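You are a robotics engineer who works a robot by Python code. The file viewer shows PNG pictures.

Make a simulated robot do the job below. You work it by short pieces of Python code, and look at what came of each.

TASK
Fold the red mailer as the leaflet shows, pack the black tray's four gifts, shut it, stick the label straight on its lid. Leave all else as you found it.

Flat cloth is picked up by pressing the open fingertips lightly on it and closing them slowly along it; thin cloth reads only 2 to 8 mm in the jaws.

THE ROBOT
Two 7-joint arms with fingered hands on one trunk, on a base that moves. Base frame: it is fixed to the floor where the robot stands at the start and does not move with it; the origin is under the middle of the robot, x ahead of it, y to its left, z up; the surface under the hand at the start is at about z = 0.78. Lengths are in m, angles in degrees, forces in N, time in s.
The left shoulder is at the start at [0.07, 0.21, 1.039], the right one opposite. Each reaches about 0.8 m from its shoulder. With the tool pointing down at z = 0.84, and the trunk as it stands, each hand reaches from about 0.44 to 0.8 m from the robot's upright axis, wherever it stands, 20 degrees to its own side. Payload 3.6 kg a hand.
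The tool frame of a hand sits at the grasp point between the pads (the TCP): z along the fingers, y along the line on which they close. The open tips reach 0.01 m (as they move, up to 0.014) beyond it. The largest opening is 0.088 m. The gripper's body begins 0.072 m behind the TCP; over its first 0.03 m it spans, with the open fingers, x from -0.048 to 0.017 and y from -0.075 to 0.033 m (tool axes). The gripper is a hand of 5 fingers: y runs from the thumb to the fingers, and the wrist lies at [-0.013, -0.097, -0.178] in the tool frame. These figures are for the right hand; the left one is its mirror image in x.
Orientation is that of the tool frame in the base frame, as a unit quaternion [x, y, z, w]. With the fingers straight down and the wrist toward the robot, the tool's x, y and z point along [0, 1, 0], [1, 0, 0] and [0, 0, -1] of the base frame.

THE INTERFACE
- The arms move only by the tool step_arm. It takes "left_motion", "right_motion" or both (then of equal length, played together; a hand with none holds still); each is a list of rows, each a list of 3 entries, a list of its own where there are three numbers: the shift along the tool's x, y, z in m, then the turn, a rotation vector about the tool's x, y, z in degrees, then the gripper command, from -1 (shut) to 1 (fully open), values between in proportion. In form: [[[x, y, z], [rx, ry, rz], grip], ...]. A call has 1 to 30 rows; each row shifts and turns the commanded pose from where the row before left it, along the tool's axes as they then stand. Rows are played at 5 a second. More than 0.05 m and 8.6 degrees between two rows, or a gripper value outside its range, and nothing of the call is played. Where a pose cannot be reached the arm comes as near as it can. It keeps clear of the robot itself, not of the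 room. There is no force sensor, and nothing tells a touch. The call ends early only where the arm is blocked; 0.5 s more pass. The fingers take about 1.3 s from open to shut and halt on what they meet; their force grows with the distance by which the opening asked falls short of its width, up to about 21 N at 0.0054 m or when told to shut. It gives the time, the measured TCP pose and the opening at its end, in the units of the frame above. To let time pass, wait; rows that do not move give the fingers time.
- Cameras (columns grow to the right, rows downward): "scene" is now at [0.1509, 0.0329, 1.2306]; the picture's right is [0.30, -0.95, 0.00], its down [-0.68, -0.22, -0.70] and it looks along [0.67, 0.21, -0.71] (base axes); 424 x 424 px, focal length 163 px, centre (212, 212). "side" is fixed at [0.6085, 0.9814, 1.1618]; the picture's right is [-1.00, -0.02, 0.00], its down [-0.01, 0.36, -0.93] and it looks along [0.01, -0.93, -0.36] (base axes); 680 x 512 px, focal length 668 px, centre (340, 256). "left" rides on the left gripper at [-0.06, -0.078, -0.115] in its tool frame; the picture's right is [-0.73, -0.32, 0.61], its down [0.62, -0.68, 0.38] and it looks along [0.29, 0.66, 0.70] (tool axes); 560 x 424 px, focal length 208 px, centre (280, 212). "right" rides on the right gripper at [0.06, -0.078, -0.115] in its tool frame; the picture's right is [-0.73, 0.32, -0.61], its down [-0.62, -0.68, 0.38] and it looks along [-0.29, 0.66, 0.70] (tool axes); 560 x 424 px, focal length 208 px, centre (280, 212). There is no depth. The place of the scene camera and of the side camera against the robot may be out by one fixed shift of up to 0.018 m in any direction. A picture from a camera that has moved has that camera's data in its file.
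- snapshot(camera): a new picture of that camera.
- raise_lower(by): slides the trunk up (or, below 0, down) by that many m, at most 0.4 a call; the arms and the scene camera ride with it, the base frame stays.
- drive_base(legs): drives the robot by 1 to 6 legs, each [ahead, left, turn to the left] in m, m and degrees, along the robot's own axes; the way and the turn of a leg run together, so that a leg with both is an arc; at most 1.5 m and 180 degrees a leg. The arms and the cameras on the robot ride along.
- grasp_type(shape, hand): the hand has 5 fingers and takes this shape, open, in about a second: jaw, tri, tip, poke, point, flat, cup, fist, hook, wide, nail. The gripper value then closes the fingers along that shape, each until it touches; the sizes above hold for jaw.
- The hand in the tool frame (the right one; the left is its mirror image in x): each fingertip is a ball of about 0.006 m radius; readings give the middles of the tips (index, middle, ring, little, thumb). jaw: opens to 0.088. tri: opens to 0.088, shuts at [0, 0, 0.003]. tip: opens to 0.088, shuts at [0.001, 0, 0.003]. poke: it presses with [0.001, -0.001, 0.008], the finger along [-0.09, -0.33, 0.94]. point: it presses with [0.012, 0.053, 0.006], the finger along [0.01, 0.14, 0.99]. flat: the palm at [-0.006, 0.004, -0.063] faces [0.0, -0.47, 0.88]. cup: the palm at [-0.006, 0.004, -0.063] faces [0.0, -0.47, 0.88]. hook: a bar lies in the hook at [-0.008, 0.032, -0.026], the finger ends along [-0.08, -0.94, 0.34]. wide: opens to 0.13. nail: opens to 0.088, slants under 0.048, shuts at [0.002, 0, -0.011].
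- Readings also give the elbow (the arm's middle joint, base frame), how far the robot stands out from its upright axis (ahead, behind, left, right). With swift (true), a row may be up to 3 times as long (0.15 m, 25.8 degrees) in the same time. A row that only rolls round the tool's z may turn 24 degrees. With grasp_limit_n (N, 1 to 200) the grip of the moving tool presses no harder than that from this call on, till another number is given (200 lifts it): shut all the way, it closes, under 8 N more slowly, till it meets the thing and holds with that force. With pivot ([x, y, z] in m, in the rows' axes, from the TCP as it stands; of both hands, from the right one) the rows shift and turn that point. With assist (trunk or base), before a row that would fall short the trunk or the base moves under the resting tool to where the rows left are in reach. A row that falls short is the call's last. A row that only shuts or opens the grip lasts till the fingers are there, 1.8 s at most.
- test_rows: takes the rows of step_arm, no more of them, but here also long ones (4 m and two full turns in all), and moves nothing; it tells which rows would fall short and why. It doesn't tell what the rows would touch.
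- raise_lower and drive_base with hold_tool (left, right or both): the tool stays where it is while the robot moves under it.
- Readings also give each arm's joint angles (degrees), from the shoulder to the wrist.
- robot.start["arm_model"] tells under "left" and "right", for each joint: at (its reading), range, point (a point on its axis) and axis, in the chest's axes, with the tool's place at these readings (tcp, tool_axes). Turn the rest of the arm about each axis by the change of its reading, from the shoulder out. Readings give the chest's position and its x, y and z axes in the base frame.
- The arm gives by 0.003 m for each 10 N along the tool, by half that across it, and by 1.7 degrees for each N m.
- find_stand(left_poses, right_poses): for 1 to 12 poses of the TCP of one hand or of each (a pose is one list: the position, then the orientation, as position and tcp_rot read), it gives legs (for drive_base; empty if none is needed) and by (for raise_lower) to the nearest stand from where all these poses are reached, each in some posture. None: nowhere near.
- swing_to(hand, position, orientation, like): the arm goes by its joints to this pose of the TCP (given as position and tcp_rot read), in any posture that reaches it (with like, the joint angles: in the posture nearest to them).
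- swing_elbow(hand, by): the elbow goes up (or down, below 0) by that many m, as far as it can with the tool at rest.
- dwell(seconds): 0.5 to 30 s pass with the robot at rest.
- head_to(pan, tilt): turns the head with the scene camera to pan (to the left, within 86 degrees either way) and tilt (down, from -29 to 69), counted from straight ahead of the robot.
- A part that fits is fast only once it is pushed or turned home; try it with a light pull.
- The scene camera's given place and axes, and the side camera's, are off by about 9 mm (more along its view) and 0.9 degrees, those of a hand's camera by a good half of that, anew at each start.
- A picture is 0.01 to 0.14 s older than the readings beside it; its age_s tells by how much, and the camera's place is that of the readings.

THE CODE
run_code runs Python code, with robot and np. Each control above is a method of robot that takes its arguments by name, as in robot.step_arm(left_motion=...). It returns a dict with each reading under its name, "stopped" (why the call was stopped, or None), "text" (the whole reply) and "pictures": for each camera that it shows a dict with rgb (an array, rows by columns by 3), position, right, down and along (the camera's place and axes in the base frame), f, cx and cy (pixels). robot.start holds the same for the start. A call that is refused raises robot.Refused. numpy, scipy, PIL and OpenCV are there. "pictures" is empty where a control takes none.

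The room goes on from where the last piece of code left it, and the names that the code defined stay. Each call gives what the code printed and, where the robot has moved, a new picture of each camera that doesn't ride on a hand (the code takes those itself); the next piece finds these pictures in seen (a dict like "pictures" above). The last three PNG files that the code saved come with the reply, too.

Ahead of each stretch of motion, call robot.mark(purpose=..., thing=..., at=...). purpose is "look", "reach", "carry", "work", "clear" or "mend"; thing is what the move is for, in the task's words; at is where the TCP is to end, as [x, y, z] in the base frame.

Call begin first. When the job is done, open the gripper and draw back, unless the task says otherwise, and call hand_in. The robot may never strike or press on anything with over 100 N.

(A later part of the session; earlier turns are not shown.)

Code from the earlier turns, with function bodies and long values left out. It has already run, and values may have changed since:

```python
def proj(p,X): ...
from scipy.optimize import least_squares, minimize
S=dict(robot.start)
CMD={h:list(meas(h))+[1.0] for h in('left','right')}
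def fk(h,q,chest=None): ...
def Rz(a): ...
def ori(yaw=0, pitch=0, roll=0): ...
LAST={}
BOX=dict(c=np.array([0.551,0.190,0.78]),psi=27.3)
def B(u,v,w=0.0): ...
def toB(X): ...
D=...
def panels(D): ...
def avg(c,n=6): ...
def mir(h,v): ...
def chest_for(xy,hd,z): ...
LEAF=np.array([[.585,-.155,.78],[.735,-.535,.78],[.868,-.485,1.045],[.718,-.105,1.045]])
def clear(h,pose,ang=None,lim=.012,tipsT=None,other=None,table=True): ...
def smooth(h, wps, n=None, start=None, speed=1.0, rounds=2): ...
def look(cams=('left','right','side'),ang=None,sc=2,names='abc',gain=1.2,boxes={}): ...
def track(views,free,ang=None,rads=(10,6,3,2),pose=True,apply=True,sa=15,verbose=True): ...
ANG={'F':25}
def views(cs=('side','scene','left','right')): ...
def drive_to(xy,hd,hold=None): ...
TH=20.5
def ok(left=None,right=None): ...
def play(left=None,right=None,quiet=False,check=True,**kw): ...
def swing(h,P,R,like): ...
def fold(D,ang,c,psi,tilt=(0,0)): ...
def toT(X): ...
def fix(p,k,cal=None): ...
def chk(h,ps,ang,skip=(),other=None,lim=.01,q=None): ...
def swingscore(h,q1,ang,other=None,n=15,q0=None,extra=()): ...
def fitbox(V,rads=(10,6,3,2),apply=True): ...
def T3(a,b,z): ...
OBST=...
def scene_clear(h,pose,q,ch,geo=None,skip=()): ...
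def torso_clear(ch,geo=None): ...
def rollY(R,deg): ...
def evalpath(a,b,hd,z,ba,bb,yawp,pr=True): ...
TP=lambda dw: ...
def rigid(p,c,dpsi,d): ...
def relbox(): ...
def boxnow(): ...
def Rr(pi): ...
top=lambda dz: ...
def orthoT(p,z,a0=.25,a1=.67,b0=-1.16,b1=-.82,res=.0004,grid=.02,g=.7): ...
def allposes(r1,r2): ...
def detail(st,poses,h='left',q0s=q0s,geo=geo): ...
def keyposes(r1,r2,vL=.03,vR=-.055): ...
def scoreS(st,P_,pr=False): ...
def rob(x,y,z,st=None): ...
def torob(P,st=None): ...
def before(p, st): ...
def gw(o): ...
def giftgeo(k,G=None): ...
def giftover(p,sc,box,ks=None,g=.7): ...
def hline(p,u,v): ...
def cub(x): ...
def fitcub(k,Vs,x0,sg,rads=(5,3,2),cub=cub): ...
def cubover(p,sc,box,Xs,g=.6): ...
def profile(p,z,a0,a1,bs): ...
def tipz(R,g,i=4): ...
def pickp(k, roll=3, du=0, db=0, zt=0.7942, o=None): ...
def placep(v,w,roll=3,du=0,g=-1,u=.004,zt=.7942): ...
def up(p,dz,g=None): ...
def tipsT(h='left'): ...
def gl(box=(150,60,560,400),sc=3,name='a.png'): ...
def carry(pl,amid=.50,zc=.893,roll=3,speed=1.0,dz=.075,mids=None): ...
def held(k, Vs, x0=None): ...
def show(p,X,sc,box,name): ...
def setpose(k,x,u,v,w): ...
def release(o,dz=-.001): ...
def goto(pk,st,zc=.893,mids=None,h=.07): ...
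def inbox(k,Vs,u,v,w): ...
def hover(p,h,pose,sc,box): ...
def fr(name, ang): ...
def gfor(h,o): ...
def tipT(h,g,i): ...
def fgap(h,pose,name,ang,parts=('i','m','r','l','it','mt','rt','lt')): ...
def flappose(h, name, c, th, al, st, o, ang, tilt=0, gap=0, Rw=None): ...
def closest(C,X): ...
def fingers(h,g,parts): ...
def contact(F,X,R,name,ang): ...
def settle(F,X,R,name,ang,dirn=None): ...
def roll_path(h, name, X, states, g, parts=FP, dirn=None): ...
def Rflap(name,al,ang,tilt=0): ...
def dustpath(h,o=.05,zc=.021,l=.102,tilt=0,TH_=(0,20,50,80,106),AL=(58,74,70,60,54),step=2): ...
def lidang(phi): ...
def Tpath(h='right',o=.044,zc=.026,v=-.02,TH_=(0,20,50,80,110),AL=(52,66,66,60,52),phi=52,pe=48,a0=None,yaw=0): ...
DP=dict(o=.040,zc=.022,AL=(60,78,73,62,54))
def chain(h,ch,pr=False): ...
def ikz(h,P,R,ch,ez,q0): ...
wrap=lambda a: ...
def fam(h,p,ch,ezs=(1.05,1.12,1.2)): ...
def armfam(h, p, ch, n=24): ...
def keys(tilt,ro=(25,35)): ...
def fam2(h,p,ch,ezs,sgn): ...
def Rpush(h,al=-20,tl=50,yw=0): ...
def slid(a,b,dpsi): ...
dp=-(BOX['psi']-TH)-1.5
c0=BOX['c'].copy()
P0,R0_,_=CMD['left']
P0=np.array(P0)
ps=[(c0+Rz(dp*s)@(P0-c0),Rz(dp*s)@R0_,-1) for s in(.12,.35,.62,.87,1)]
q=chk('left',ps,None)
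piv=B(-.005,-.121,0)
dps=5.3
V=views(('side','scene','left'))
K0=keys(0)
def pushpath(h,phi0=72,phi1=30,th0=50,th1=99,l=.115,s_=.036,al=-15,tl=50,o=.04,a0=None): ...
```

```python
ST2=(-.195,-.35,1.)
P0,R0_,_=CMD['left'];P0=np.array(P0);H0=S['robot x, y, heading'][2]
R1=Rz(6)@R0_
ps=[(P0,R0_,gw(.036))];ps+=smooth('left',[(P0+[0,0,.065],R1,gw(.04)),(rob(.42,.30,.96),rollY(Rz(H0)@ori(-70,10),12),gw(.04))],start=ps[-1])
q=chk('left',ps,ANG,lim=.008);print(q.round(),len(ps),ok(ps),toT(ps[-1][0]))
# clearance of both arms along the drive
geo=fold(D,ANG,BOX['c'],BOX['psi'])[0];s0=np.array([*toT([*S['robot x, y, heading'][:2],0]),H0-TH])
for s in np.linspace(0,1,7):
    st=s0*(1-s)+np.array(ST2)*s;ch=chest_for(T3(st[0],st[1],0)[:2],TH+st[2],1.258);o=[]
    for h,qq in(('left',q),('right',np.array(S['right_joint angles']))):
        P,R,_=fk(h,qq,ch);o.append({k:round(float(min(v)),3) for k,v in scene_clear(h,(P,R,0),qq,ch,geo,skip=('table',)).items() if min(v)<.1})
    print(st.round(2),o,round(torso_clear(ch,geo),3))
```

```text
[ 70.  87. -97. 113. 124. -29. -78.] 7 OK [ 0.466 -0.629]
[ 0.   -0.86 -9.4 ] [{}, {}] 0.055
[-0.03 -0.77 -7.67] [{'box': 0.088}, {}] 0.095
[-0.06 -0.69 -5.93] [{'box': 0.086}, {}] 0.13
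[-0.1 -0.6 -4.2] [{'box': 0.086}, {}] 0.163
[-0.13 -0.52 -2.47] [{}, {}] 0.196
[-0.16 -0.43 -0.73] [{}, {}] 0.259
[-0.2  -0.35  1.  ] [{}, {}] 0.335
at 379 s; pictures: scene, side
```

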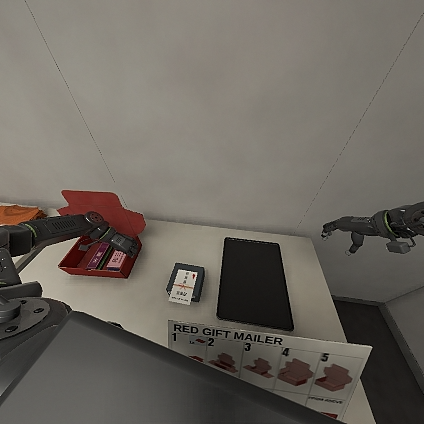

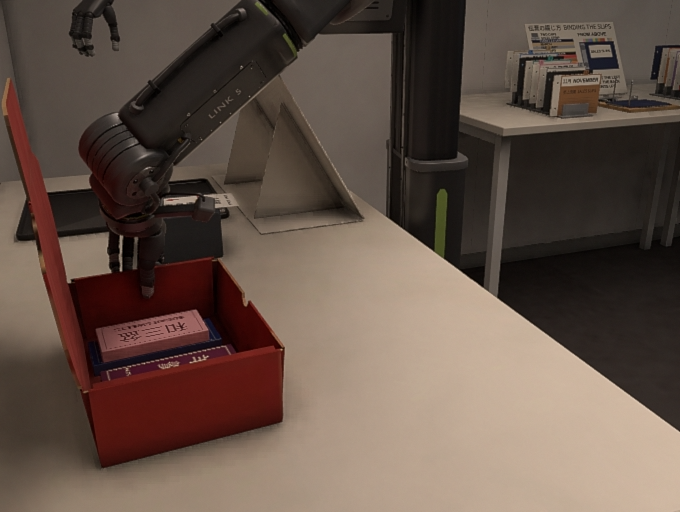

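```python
ps=[(P0,R0_,gw(.036))];ps+=smooth('left',[(P0+[0,0,.062],R1,gw(.04)),(rob(.49,.22,.93),rollY(Rz(H0)@ori(-75,10),12),gw(.04))],start=ps[-1])
q=chk('left',ps,ANG,lim=.008);print(q.round(),len(ps))
robot.mark(purpose='clear',thing='red mailer',at=ps[-1][0].tolist())
play(ps,grasp_limit_n=200)
q=np.array(S['left_joint angles']);mn=9
for s in np.linspace(0,1,13):
    st=s0*(1-s)+np.array(ST2)*s;ch=chest_for(T3(st[0],st[1],0)[:2],TH+st[2],1.258);P,R,_=fk('left',q,ch)
    mn=min(mn,min(min(v) for v in scene_clear('left',(P,R,0),q,ch,geo,skip=('table',)).values()))
print('least clearance',mn)
if mn>.035:
    robot.mark(purpose='reach',thing='dust flaps of the mailer',at=B(.09,.15,.19).tolist())
    drive_to(T3(ST2[0],ST2[1],0)[:2],TH+ST2[2])
    look(('scene','side'),ANG,names='ab',sc=2)
```

```text
[  75.   66. -103.  102.  121.  -26.  -72.] 9
left pos [0.9995 0.0385 0.9313] err mm [ 1.  -0.6  1.3] deg [-0.2  0.2  0.2] open 0.0391 q [ 61.  67. -85. 103. 110. -31. -65.]
least clearance 0.058267419185566695
None [0.1973, 0.1315, 21.5] [0.2034, 0.132, 1.2577]
left pos [0.5771 0.5149 0.9291] err mm [ 2.2  0.2 -1.3] deg [0. 0. 0.] open 0.0391 q [ 61.  67. -85. 103. 110. -31. -65.]
right pos [0.7534 0.0821 1.0597] err mm [ 1.  -0.2 -0.6] deg [0. 0. 0.] open 0.0533 q [ 105.   67. -110.  109.  -80.   50.  168.]
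at 386 s; pictures: scene, side, a.png, b.png
```

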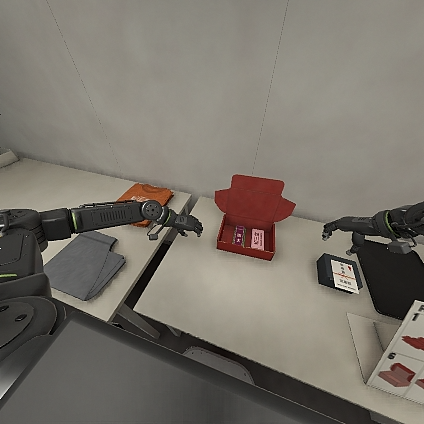

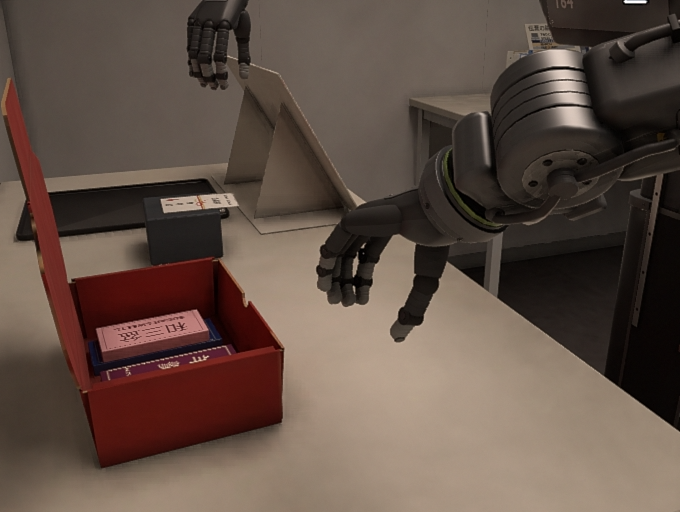

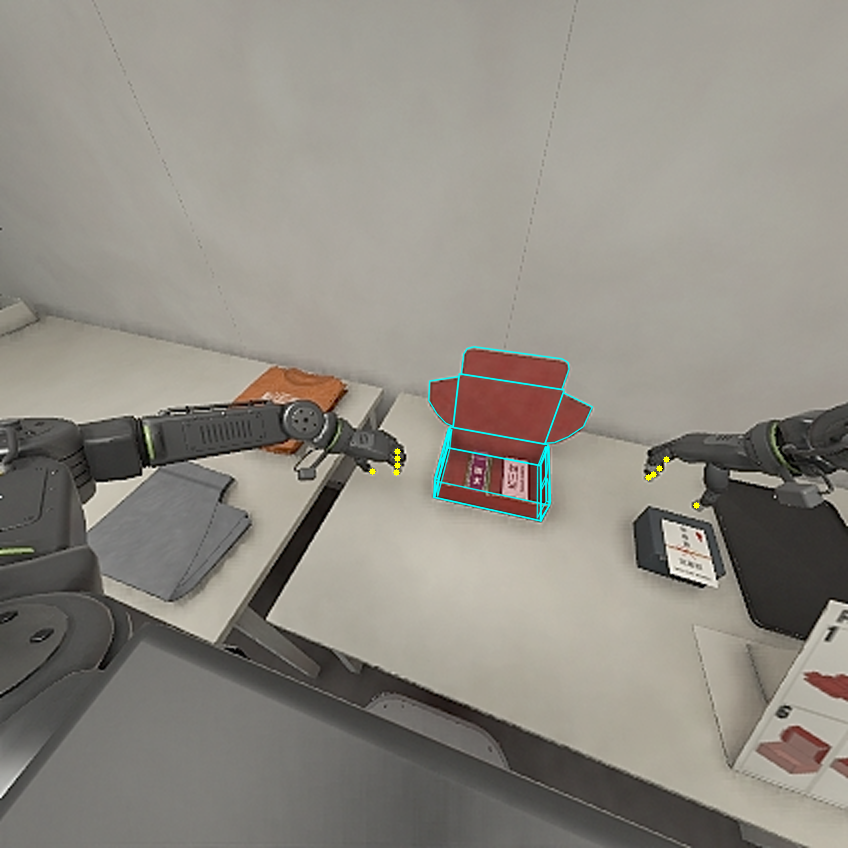

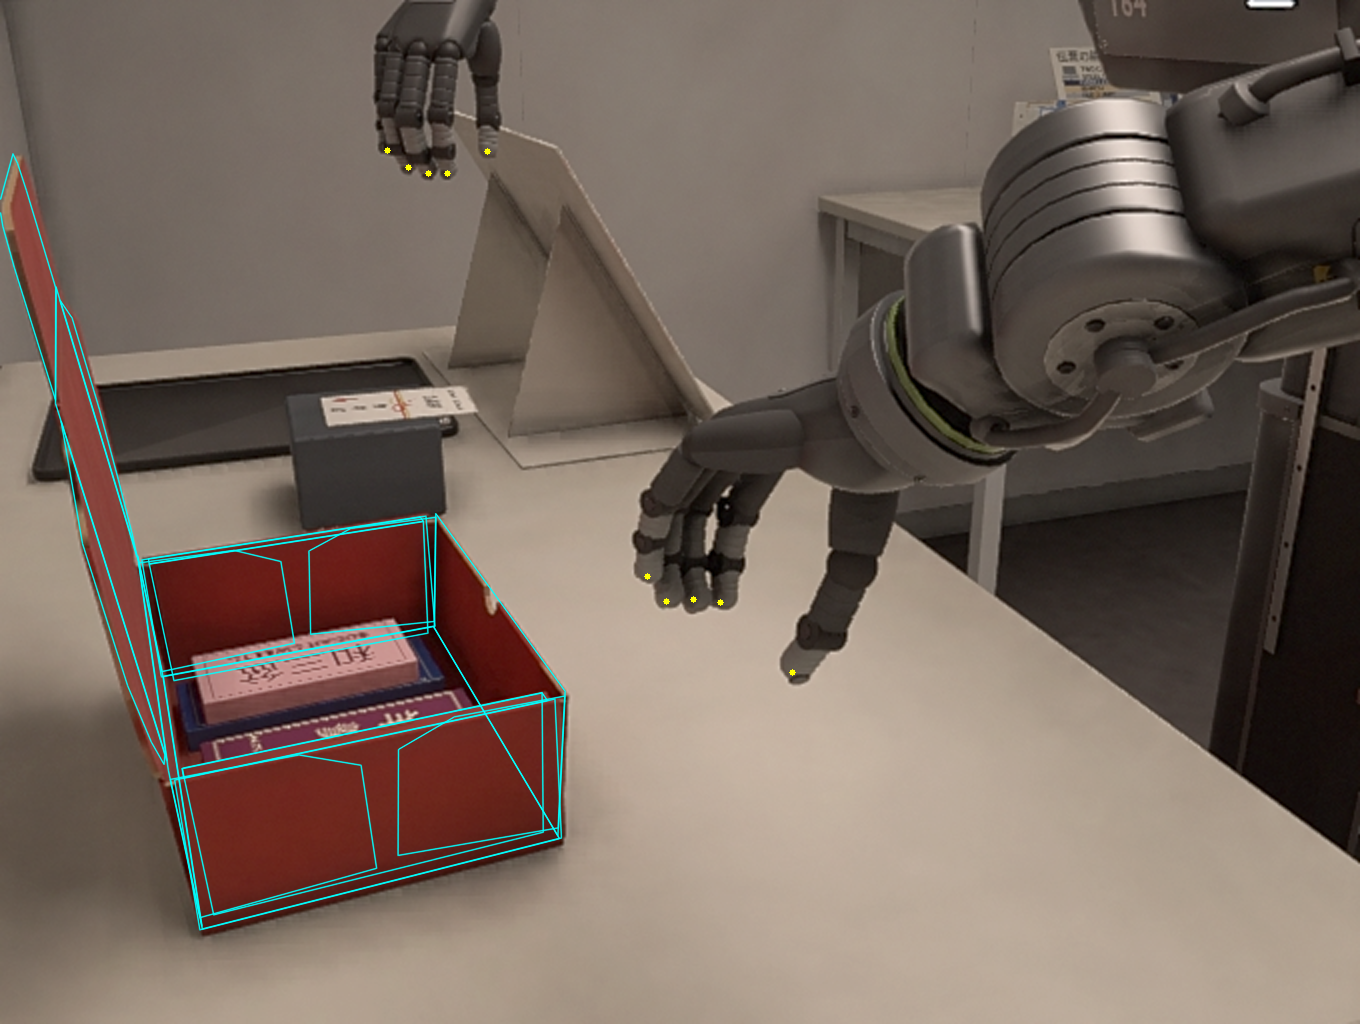

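```python
V=views(('side','scene','left'));fitbox(V,(4,2));track(V,['lid','Dl','Dr','T'],pose=False,rads=(4,2),sa=3)
print(toT(BOX['c']),BOX['psi']-TH,ANG)
def thumbpose(h,name,c,s,n,al,o,ang,tilt=0):
    a0=dict(ang);a0[name]=0;P,s0,n0,_=fr(name,a0);R=Rflap(name,al,ang,tilt);g=gfor(h,o);return (P(c)+s0*s+n0*n-R@tipT(h,g,4),R,g)
A00=dict(ANG,Dl=0,Dr=0,T=0)
def dustall(h):
    name='Dl' if h=='left' else 'Dr';pa,_=dustpath(h,**DP)
    return [thumbpose(h,name,.111,s,n,al,.04,A00) for s,n,al in((.095,.03,44),(.065,.021,45),(.035,.017,48),(.016,.013,53))],pa
DA={h:dustall(h) for h in('left','right')}
QS={}
for h in DA:
    ap,pa=DA[h]
    for p in ap: print(h[0],toB(p[0]).round(3),clear(h,p,A00,lim=.015))
    for ez in(.99,1.03):
        q=np.array([20,15,-30,70,130,30,-20.]);o=[]
        for p in [ap[0],pa[0][0],pa[10][0],pa[-1][0]]:
            q,e=ikz(h,p[0],p[1],None,ez,q);o.append(q.round().astype(int).tolist())
            if p is ap[0]: QS[h,ez]=q.copy()
        print('   ',ez,o,np.round(swingscore(h,QS[h,ez],A00,tuple(CMD['left' if h=='right' else 'right'])),3))
```

```text
box [0.7916 0.3679] 24.3 {(0, 0): 10, (0, 1): 6, (0, 3): 1, (0, 6): 14, (0, 7): 5, (1, 0): 9, (1, 2): 14, (1, 4): 2, (1, 5): 14, (1, 6): 14, (2, 0): 9, (2, 2): 2, (2, 3): 5, (2, 5): 14, (2, 6): 14, (2, 7): 14} res 0.29
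fit [0.7916 0.3679] 24.3 {'lid': (-3.4, 0), 'Dl': (-0.4, 32), 'Dr': (1.1, 45), 'T': (1.7, 65)} [48, 111, 69] res 0.51
[ 0.443 -0.339] 3.7543790611880006 {'F': 85, 'eFl': 90, 'eFr': 90, 'Sl': 90, 'Sr': 90, 'K': 88, 'lid': np.float64(-3.401526972646345), 'eKl': 90, 'Rl': 90, 'Il': 90, 'Dr': np.float64(1.1438937603552377), 'eKr': 90, 'Rr': 90, 'Ir': 90, 'Dl': np.float64(-0.4445252294641047), 'T': np.float64(1.6722213342488903)}
l [0.082 0.229 0.191] []
l [0.091 0.199 0.19 ] ['Dl~tht 14']
l [0.094 0.17  0.19 ] ['Dl~lt 7']
l [0.096 0.152 0.19 ] ['lid~tht 13', 'Dl~lt -5']
    0.99 [[24, 5, 9, 69, 242, 18, -151], [27, -3, -6, 65, 114, 18, -25], [29, -7, -13, 62, 98, 43, -9], [15, -22, 10, 82, 168, 10, -101]] [0.04  0.216 0.   ]
    1.03 [[29, 29, -31, 69, 129, 8, 1], [36, 17, -45, 65, 128, 39, 1], [38, 9, -47, 61, 126, 62, 1], [35, 24, -58, 82, 135, 49, 1]] [0.012 0.094 0.   ]
r [ 0.082 -0.23   0.191] []
r [ 0.091 -0.2    0.19 ] ['Dr~tht 14']
r [ 0.094 -0.171  0.19 ] ['Dr~rt 10']
r [ 0.096 -0.153  0.19 ] ['lid~tht 13', 'Dr~lt -3']
    0.99 [[31, 5, 8, 58, 76, -22, 14], [30, -3, -6, 60, 117, 12, -27], [31, -7, -13, 58, 98, 37, -8], [18, -20, 9, 79, 191, 12, -123]] [0.035 0.362 0.   ]
    1.03 [[34, 22, -24, 58, 114, -5, 7], [37, 13, -40, 60, 124, 29, 0], [39, 7, -44, 58, 123, 54, 0], [36, 23, -57, 79, 135, 41, 1]] [0.035 0.273 0.   ]
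at 386 s; pictures: none, as the robot has not moved
```

```python
ANG.update(lid=-3.0,Dl=0,Dr=0,T=0);A00=dict(ANG)
rng=np.random.default_rng(1);RS={}
for h in('right','left'):
    name='Dl' if h=='left' else 'Dr';res=[]
    for i in range(90):
        s,n,al,tl,c,ez=rng.uniform(.10,.17),rng.uniform(.04,.14),rng.uniform(10,55),rng.uniform(-15,25),rng.uniform(.09,.17),rng.uniform(1.02,1.10)
        p=thumbpose(h,name,c,s,n,al,.04,A00,tl if h=='left' else -tl);q,e=ikz(h,p[0],p[1],None,ez,np.array([35,25,-40,65,125,0,0.]))
        if e>1 or abs(q[4]-125)>40 or abs(q[6])>50: continue
        sc=swingscore(h,q,A00,None);res.append((round(min(sc[0]/.06,1)+min((.2-sc[1])/.04,1),2),np.round([s,n,al,tl,c,ez],3).tolist(),np.round(sc,3).tolist(),q.round().tolist(),p,q))
    res.sort(key=lambda r:-r[0]);RS[h]=res
    for r in res[:6]: print(h[0],r[:4])
```

```text
r (np.float64(0.8), [0.119, 0.098, 46.245, -4.312, 0.113, 1.086], [0.006, 0.172, 0.0], [38.0, 47.0, -64.0, 79.0, 108.0, 26.0, 48.0])
r (np.float64(0.39), [0.15, 0.112, 46.235, -4.151, 0.14, 1.084], [-0.008, 0.179, 0.0], [31.0, 51.0, -49.0, 84.0, 110.0, 19.0, 42.0])
r (np.float64(0.07), [0.12, 0.136, 21.881, 13.567, 0.167, 1.081], [-0.005, 0.194, 0.0], [30.0, 48.0, -29.0, 84.0, 98.0, -27.0, 38.0])
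r (np.float64(0.01), [0.101, 0.056, 23.994, 6.28, 0.119, 1.091], [-0.0, 0.2, 0.0], [47.0, 35.0, -52.0, 51.0, 156.0, -23.0, -15.0])
r (np.float64(-0.05), [0.113, 0.079, 20.435, 18.649, 0.121, 1.098], [-0.006, 0.198, 0.0], [46.0, 40.0, -47.0, 61.0, 117.0, -27.0, 15.0])
r (np.float64(-0.05), [0.103, 0.057, 18.631, 6.479, 0.126, 1.097], [0.004, 0.205, 0.0], [50.0, 32.0, -50.0, 44.0, 150.0, -34.0, -12.0])
l (2, [0.112, 0.122, 23.516, 10.426, 0.118, 1.037], [0.077, 0.073, 0.0], [17.0, 40.0, -19.0, 86.0, 88.0, -20.0, 39.0])
l (2, [0.151, 0.088, 45.432, -0.613, 0.133, 1.049], [0.072, 0.096, 0.0], [19.0, 44.0, -31.0, 87.0, 136.0, 15.0, 4.0])
l (2, [0.163, 0.067, 54.401, 0.617, 0.13, 1.034], [0.062, 0.12, 0.0], [20.0, 39.0, -27.0, 85.0, 143.0, 22.0, -9.0])
l (2, [0.107, 0.092, 48.52, 2.305, 0.09, 1.037], [0.062, 0.092, 0.0], [21.0, 40.0, -40.0, 87.0, 132.0, 25.0, 5.0])
l (2, [0.115, 0.1, 33.847, 2.795, 0.136, 1.085], [0.076, 0.056, 0.0], [29.0, 51.0, -46.0, 87.0, 126.0, 9.0, 22.0])
l (2, [0.115, 0.09, 14.406, 5.53, 0.153, 1.1], [0.064, 0.038, 0.0], [40.0, 47.0, -47.0, 69.0, 151.0, -24.0, -5.0])
at 386 s; pictures: none, as the robot has not moved
```

```python
PRE={};QP={}
for h in('left','right'):
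    name='Dl' if h=='left' else 'Dr';PRE[h]=thumbpose(h,name,.113,.105,.06,46,.04,A00);QP[h],e=ikz(h,PRE[h][0],PRE[h][1],None,1.035,np.array([30,25,-35,65,125,5,0.]));print(h,QP[h].round(),e)
print('left',np.round(swingscore('left',QP['left'],A00,tuple(CMD['right'])),3))
q0=np.array(S['right_joint angles']);ex=OBST['block']+OBST['leaf'][1:]
for f_,q5,q6 in((.6,-40,-5),(.6,-20,0),(.7,-40,0),(.7,0,0),(.5,-40,0),(.8,-20,0)):
    qm=q0*(1-f_)+QP['right']*f_;qm[4]=q5;qm[5]=q6;qm[6]=(88*(1-f_)+(QP['right'][4]+QP['right'][6])*f_)-q5
    print(f_,qm.round(),toT(fk('right',qm)[0]),fk('right',qm)[0][2].round(3),np.round(swingscore('right',qm,A00,None,extra=ex),3),np.round(swingscore('right',QP['right'],A00,None,q0=qm,extra=ex),3))
```

```text
left [ 25.  36. -36.  79. 131.  17.   5.] 7.142273588597657e-05
right [ 30.  32. -34.  71. 124.   6.   8.] 0.0002731030984999226
left [0.037 0.092 0.   ]
0.6 [ 60.  46. -65.  86. -40.  -5. 155.] [ 0.499 -0.484] 1.144 [0.071 0.062 0.   ] [0.03  0.019 0.   ]
0.6 [ 60.  46. -65.  86. -20.   0. 135.] [ 0.487 -0.472] 1.138 [0.071 0.067 0.   ] [0.03  0.013 0.   ]
0.7 [ 52.  42. -57.  82. -40.   0. 159.] [ 0.498 -0.482] 1.112 [0.049 0.071 0.   ] [0.03  0.007 0.   ]
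0.7 [ 52.  42. -57.  82.   0.   0. 119.] [ 0.498 -0.482] 1.112 [0.049 0.095 0.   ] [0.03  0.008 0.   ]
0.5 [ 67.  50. -72.  90. -40.   0. 150.] [ 0.475 -0.469] 1.156 [0.093 0.045 0.   ] [0.03 0.02 0.  ]
0.8 [ 45.  39. -50.  78. -20.   0. 144.] [ 0.506 -0.499] 1.077 [0.034 0.107 0.   ] [0.03  0.004 0.   ]
at 386 s; pictures: none, as the robot has not moved
```

```python
f_=.55;qm=q0*(1-f_)+QP['right']*f_;qm[1]+=6;qm[4]=-25;qm[5]=0;qm[6]=(88*(1-f_)+(QP['right'][4]+QP['right'][6])*f_)+25
print(qm.round(),np.round(swingscore('right',qm,A00,None,extra=ex),3),np.round(swingscore('right',QP['right'],A00,None,q0=qm,extra=ex),3))
robot.mark(purpose='reach',thing='left dust flap',at=PRE['left'][0].tolist())
swing('left',PRE['left'][0],PRE['left'][1],QP['left']);print(S['t'])
robot.mark(purpose='reach',thing='right dust flap',at=PRE['right'][0].tolist())
Pm,Rm,_=fk('right',qm);swing('right',Pm,Rm,qm);print(S['t'],S['right_elbow'])
print(np.round(swingscore('right',QP['right'],A00,None,extra=ex),3))
```

```text
[ 64.  54. -68.  88. -25.   0. 137.] [0.082 0.067 0.   ] [0.022 0.024 0.   ]
None
left pos [0.7406 0.6069 0.9794] err mm [ 1.1 -0.4  0.1] deg [ 0.2  0.1 -0.1] open 0.039 q [ 26.  36. -37.  80. 131.  18.   5.]
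[-0.  -0.2 -0.1]
388.0
None
right pos [0.8969 0.2028 1.147 ] err mm [-1.7 -0.1  0.2] deg [-0.1  0.1 -0.1] open 0.0532 q [ 64.  54. -69.  89. -27.  -0. 140.]
[ 0.1 -0.2 -0.2]
389.7 [0.5993, -0.1874, 1.1798]
[0.025 0.025 0.   ]
at 390 s; pictures: scene, side
```

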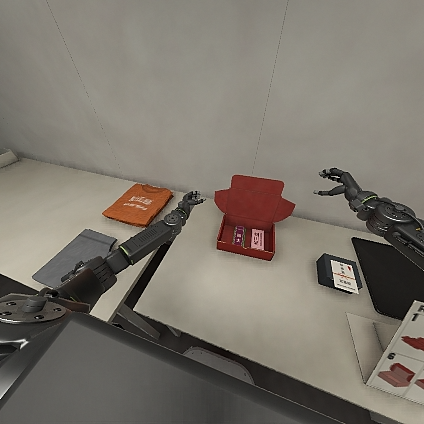

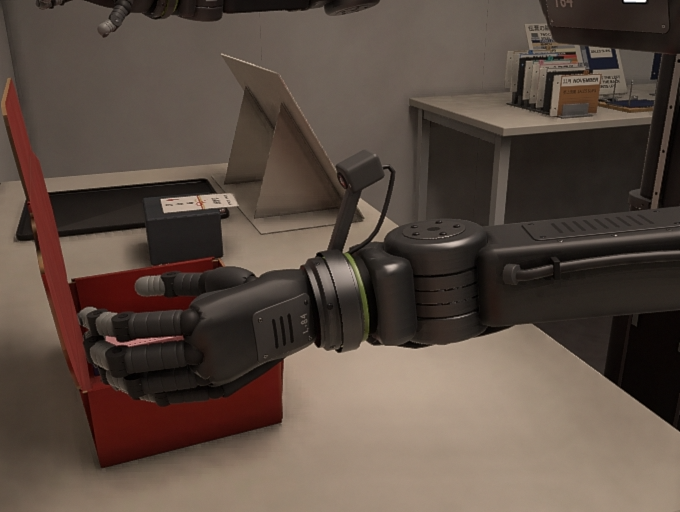

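```python
geo=fold(D,A00,BOX['c'],BOX['psi'])[0];qa=np.array(S['right_joint angles'])
for s in np.linspace(0,1,6):
    q=qa*(1-s)+QP['right']*s;P,R,pts=fk('right',q);print(round(s,1),toT(pts[3]),pts[3][2].round(3),{k:np.round(v,3).tolist() for k,v in scene_clear('right',(P,R,.2),q,None,geo,skip=('table',)).items()})
print([np.r_[toT(x),x[2]] for x in LEAF])
```

```text
0.0 [ 0.068 -0.793] 1.18 {'leaf': [0.156, 0.084], 'block': [0.263, 0.26], 'box': [0.127, 0.225]}
0.2 [ 0.073 -0.777] 1.153 {'leaf': [0.151, 0.06], 'block': [0.237, 0.234], 'box': [0.106, 0.2]}
0.4 [ 0.072 -0.761] 1.123 {'leaf': [0.145, 0.038], 'block': [0.206, 0.202], 'box': [0.095, 0.177]}
0.6 [ 0.066 -0.743] 1.094 {'leaf': [0.137, 0.024], 'block': [0.169, 0.166], 'box': [0.084, 0.16]}
0.8 [ 0.054 -0.725] 1.065 {'leaf': [0.13, 0.025], 'block': [0.127, 0.125], 'box': [0.06, 0.152]}
1.0 [ 0.037 -0.707] 1.037 {'leaf': [0.128, 0.034], 'block': [0.08, 0.077], 'box': [0.066, 0.152]}
[array([ 0.066, -0.756,  0.78 ]), array([ 0.074, -1.165,  0.78 ]), array([ 0.216, -1.164,  1.045]), array([ 0.208, -0.756,  1.045])]
at 390 s; pictures: none, as the robot has not moved
```

```python
best=None
for s,n,al in((.085,.055,48),(.075,.06,52),(.08,.07,55)):
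    for ez in(1.01,1.025):
        p=thumbpose('right','Dr',.113,s,n,al,.04,A00);p=(p[0],p[1],.2);q,e=ikz('right',p[0],p[1],None,ez,QP['right']);mn={}
        for t in np.linspace(0,1,9):
            qq=qa*(1-t)+q*t;P,R,pts=fk('right',qq)
            for k,v in scene_clear('right',(P,R,.2),qq,None,geo,skip=('table',)).items(): mn[k]=round(float(min(mn.get(k,9),*v)),3)
        print(s,n,al,ez,q.round(),mn)
        sc=min(mn['leaf'],mn['box']*1.5)
        if best is None or sc>best[0]: best=(sc,p,q)
sc,p,q=best;print(sc)
if sc>.03:
    swing('right',p[0],p[1],q);print(S['right_elbow'],toT(S['right_elbow']),S['left_elbow'])
    look(('left','right'),A00,names='ab',sc=2.2)
```

```text
0.085 0.055 48 1.01 [ 26.  21. -21.  71. 175.   6. -58.] {'leaf': 0.04, 'block': 0.082, 'box': 0.05}
0.085 0.055 48 1.025 [ 29.  27. -31.  71. 136.   9.  -9.] {'leaf': 0.033, 'block': 0.082, 'box': 0.047}
0.075 0.06 52 1.01 [ 25.  23. -26.  75. 141.  14. -20.] {'leaf': 0.041, 'block': 0.091, 'box': 0.045}
0.075 0.06 52 1.025 [ 28.  28. -35.  75. 133.  18.  -4.] {'leaf': 0.036, 'block': 0.091, 'box': 0.044}
0.08 0.07 55 1.01 [ 24.  25. -29.  79. 137.  20. -14.] {'leaf': 0.04, 'block': 0.091, 'box': 0.055}
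0.08 0.07 55 1.025 [ 27.  30. -37.  79. 134.  24.  -3.] {'leaf': 0.036, 'block': 0.091, 'box': 0.054}
0.041
None
right pos [0.9239 0.1952 0.9799] err mm [0.5 0.4 0.4] deg [-0.1 -0.3  0.1] open 0.0532 q [ 25.  24. -27.  76. 140.  15. -18.]
[ 0.1  0.  -0.1]
[0.5161, -0.0885, 1.0102] [ 0.025 -0.67 ] [0.2484, 0.5583, 1.0376]
at 393 s; pictures: scene, side, a.png, b.png
```

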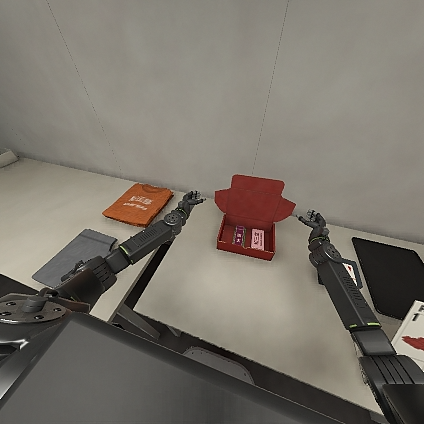

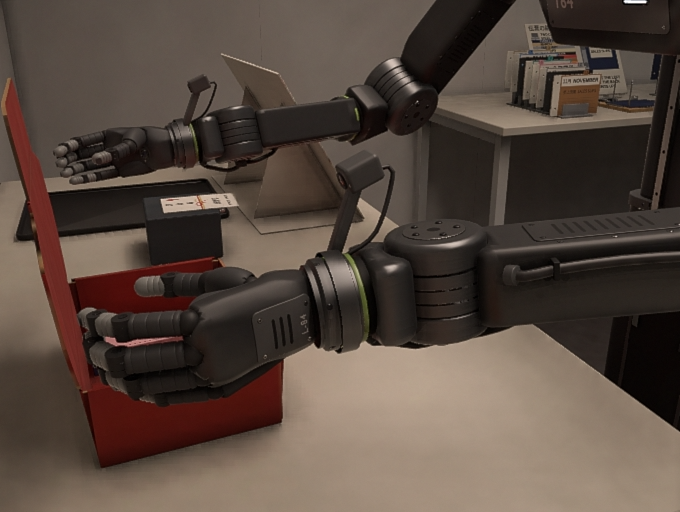

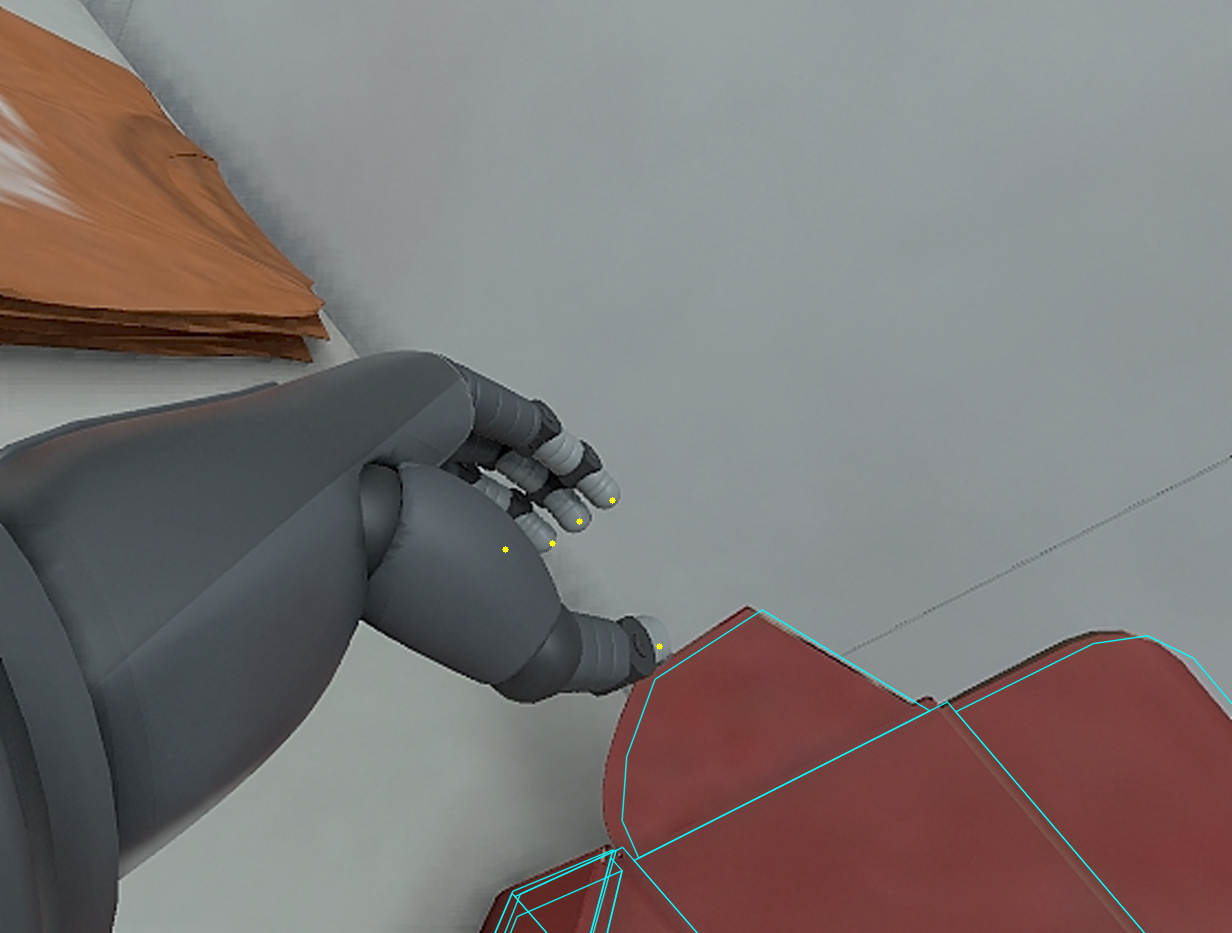

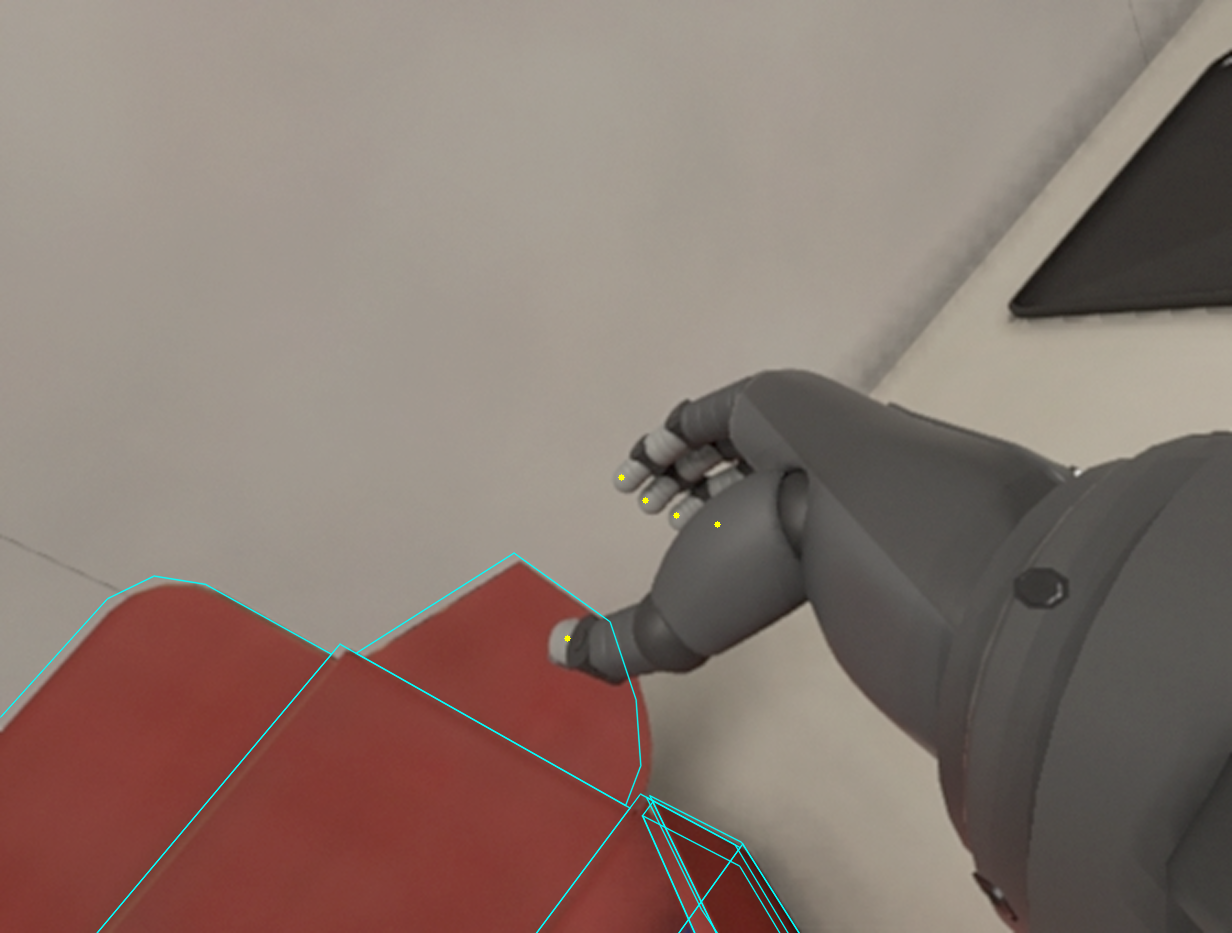

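```python
_panels0=panels
def panels(D):
    p=_panels0(D);u1=D['b']+D['hb']
    for s,n in((1,'l'),(-1,'r')):
        arc=[(u1+D['d3']-D['dl']*np.cos(t),s*(D['al']+D['dl']*np.sin(t))) for t in np.radians([0,18,36,54,72,90])]
        p['D'+n]=('lid',(0,s*D['al']),(0,s),arc+[(u1+D['d2'],s*(D['al']+D['dl'])),(u1+D['d1'],s*D['al'])],[0,1,1,1,1,1,1,0])
    return p
V=[fix(avg(c,3),c) for c in('side','scene','left','right')]
c_old=BOX['c'].copy();psi_old=BOX['psi']
track(V,['lid','Dl','Dr','T'],pose=True,rads=(6,3,2),sa=1.5)
print((BOX['c']-c_old)@Rz(psi_old),BOX['psi']-psi_old)
look(('left','right','side'),ANG,names='abc',sc=2.2,boxes={'left':(200,200,560,424),'right':(0,200,360,424),'side':(0,60,340,480)})
```

```text
fit [0.7914 0.3702] 24.1 {'lid': (-2.9, 0), 'Dl': (-0.3, 58), 'Dr': (0.6, 54), 'T': (-1.6, 71)} [69, 123, 20, 14] res 0.61
[0.00084336 0.00212291 0.        ] -0.13260851967724818
at 393 s; pictures: a.png, b.png, c.png
```

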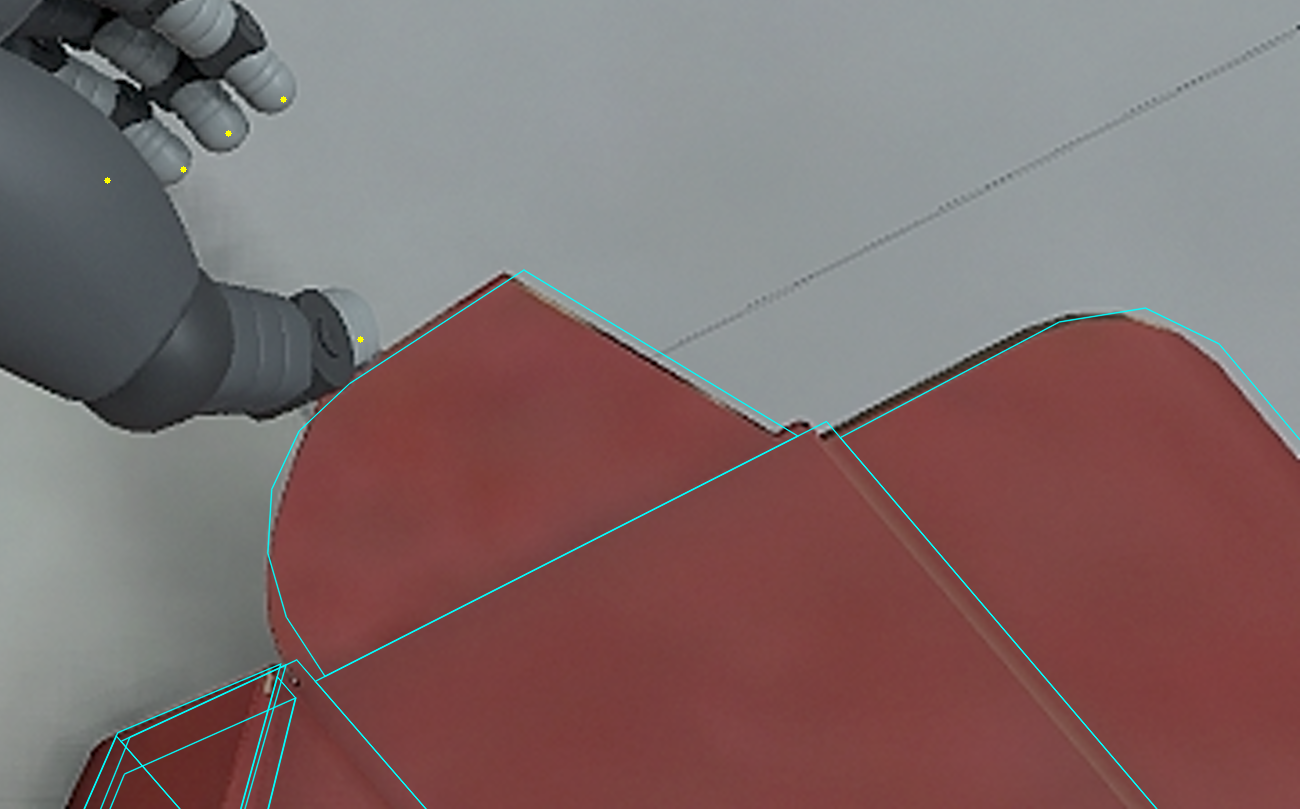

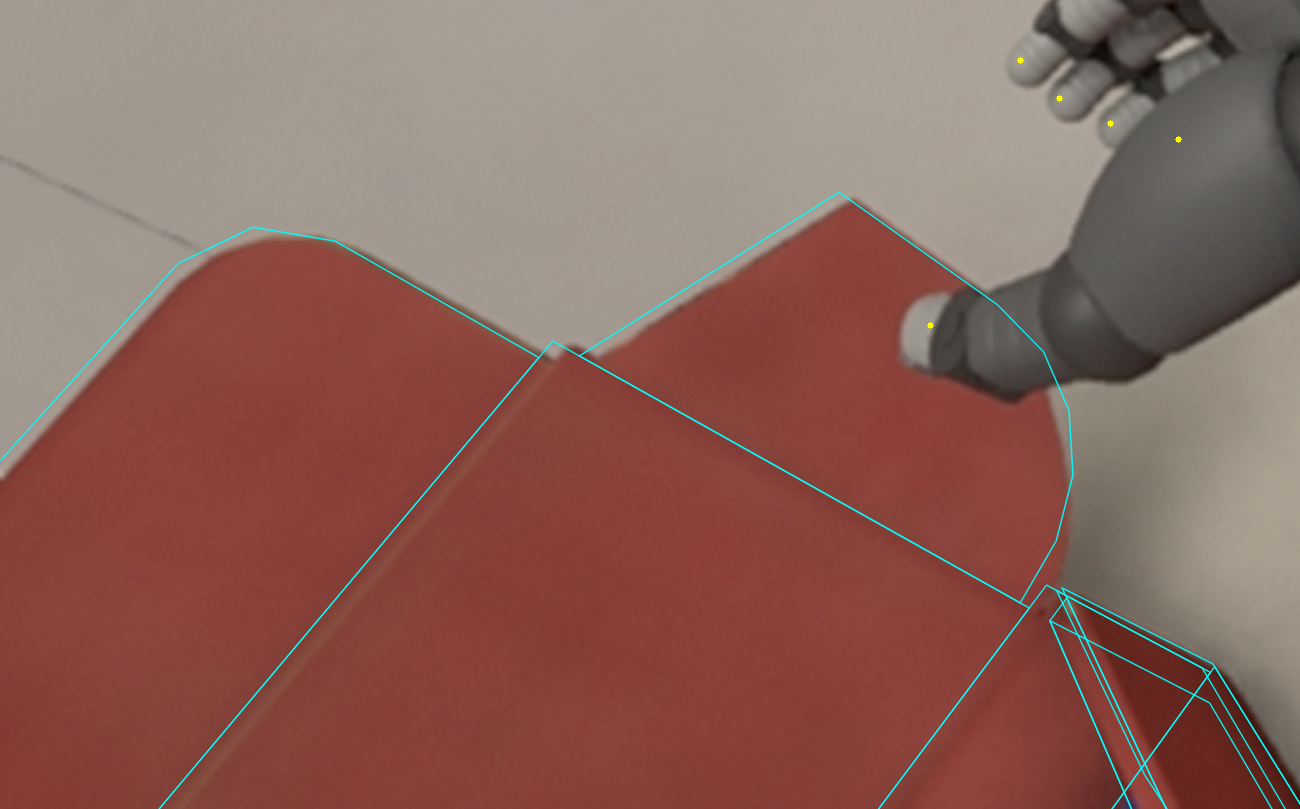

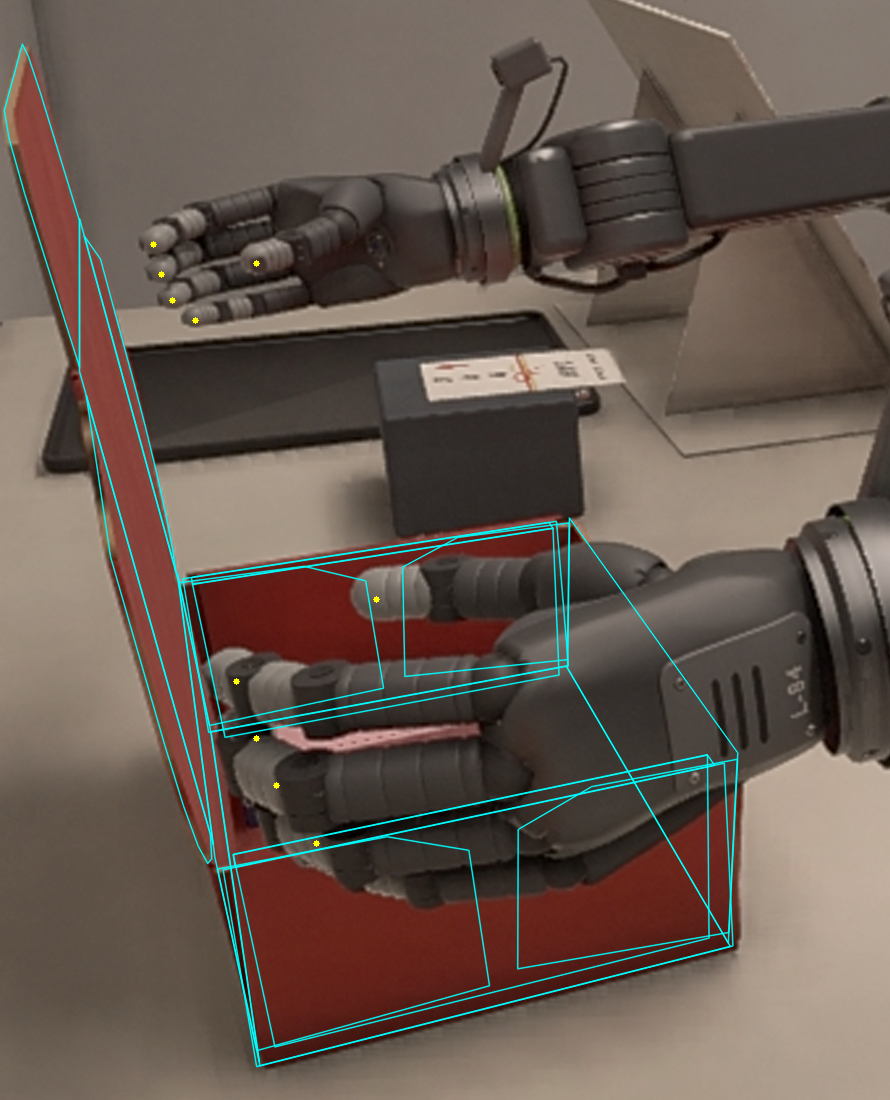

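```python
pl_,pr_=LAST['left_f'],LAST['right_f'];k_=1300/360
al,dl,at_,ll,d1,d2=D['al'],D['dl'],D['at'],D['ll'],D['d1'],D['d2']
OBS=[(pl_,200+509/k_,200+277/k_,d2,al+dl),(pl_,200+803/k_,200+426/k_,ll,al),(pl_,200+778/k_,200+434/k_,d1,al),(pl_,200+822/k_,200+439/k_,ll,at_),(pl_,200+297/k_,200+682/k_,0.001,al),
     (pr_,853/k_,200+201/k_,d2,-al-dl),(pr_,575/k_,200+348/k_,ll,-al),(pr_,598/k_,200+358/k_,d1,-al),(pr_,555/k_,200+362/k_,ll,-at_),(pr_,1043/k_,200+610/k_,0.001,-al)]
def f(x):
    R,t=fold(D,dict(ANG,lid=x[4]),BOX['c']+Rz(BOX['psi'])@x[:3],BOX['psi']+x[3])[1]['lid'];u1=D['b']+D['hb']
    return np.r_[np.concatenate([proj(p,R@[u1+l,v,0]+t)-[a,b] for p,a,b,l,v in OBS]),x[:3]/[.004,.004,.004],x[3]/1,(x[4]+3)/1]
r=least_squares(f,[0,0,0,0,-3.]);print(r.x.round(4),r.fun.round(1))
```

```text
[ 0.      0.0001 -0.0045 -0.1065 -3.4423] [-0.2 -0.1  0.3 -0.5 -0.5  1.3 -1.3  0.3  2.7  0.4 -0.1 -0.5 -0.8 -0.4 -0.1  0.9  0.9  0.2 -1.5  0.5  0.   0.  -1.1 -0.1 -0.4]
at 393 s; pictures: none, as the robot has not moved
```

```python
D['hb']-=.0045;BOX['psi']-=.1;ANG.update(lid=-3.3,Dl=0,Dr=0,T=0);A00=dict(ANG)
look(('left','right'),ANG,names='ab',sc=2.2,boxes={'left':(200,200,560,424),'right':(0,200,360,424)})
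DA={h:dustall(h) for h in('left','right')}
AP={h:smooth(h,DA[h][0][1:],n=6) for h in DA}
FO={h:[x[0] for x in DA[h][1]] for h in DA}
idx=[0,2,5,8,11,15,19,23,27,31,35,39,43,47,50]
for h in DA:
    for i,p in enumerate(AP[h]): print(h[0],i,toB(p[0]).round(3),clear(h,p,A00,lim=.012))
    q=chk(h,AP[h]+[FO[h][i] for i in idx],None);print(q.round())
print(ok(AP['left']+[FO['left'][i] for i in idx],AP['right']+[FO['right'][i] for i in idx]))
print([clear('left',FO['left'][i],None,other=FO['right'][i]) for i in(0,10,20,30,50)])
```

```text
l 0 [0.062 0.225 0.193] []
l 1 [0.075 0.213 0.19 ] []
l 2 [0.087 0.2   0.187] []
l 3 [0.092 0.183 0.186] ['Dl~tht 12']
l 4 [0.094 0.166 0.186] ['Dl~lt 3']
l 5 [0.095 0.152 0.185] ['Dl~lt -5']
[ 24.  13. -36.  81. 126.  39. -12.]
r 0 [ 0.064 -0.209  0.192] []
r 1 [ 0.078 -0.204  0.189] []
r 2 [ 0.09  -0.195  0.186] []
r 3 [ 0.093 -0.179  0.186] ['Dr~tht 11']
r 4 [ 0.094 -0.164  0.185] ['Dr~lt 4']
r 5 [ 0.096 -0.153  0.185] ['Dr~lt -3']
[ 25.  12. -36.  78. 128.  32. -14.]
OK
[[], [], [], [], []]
at 393 s; pictures: scene, side, a.png, b.png
```

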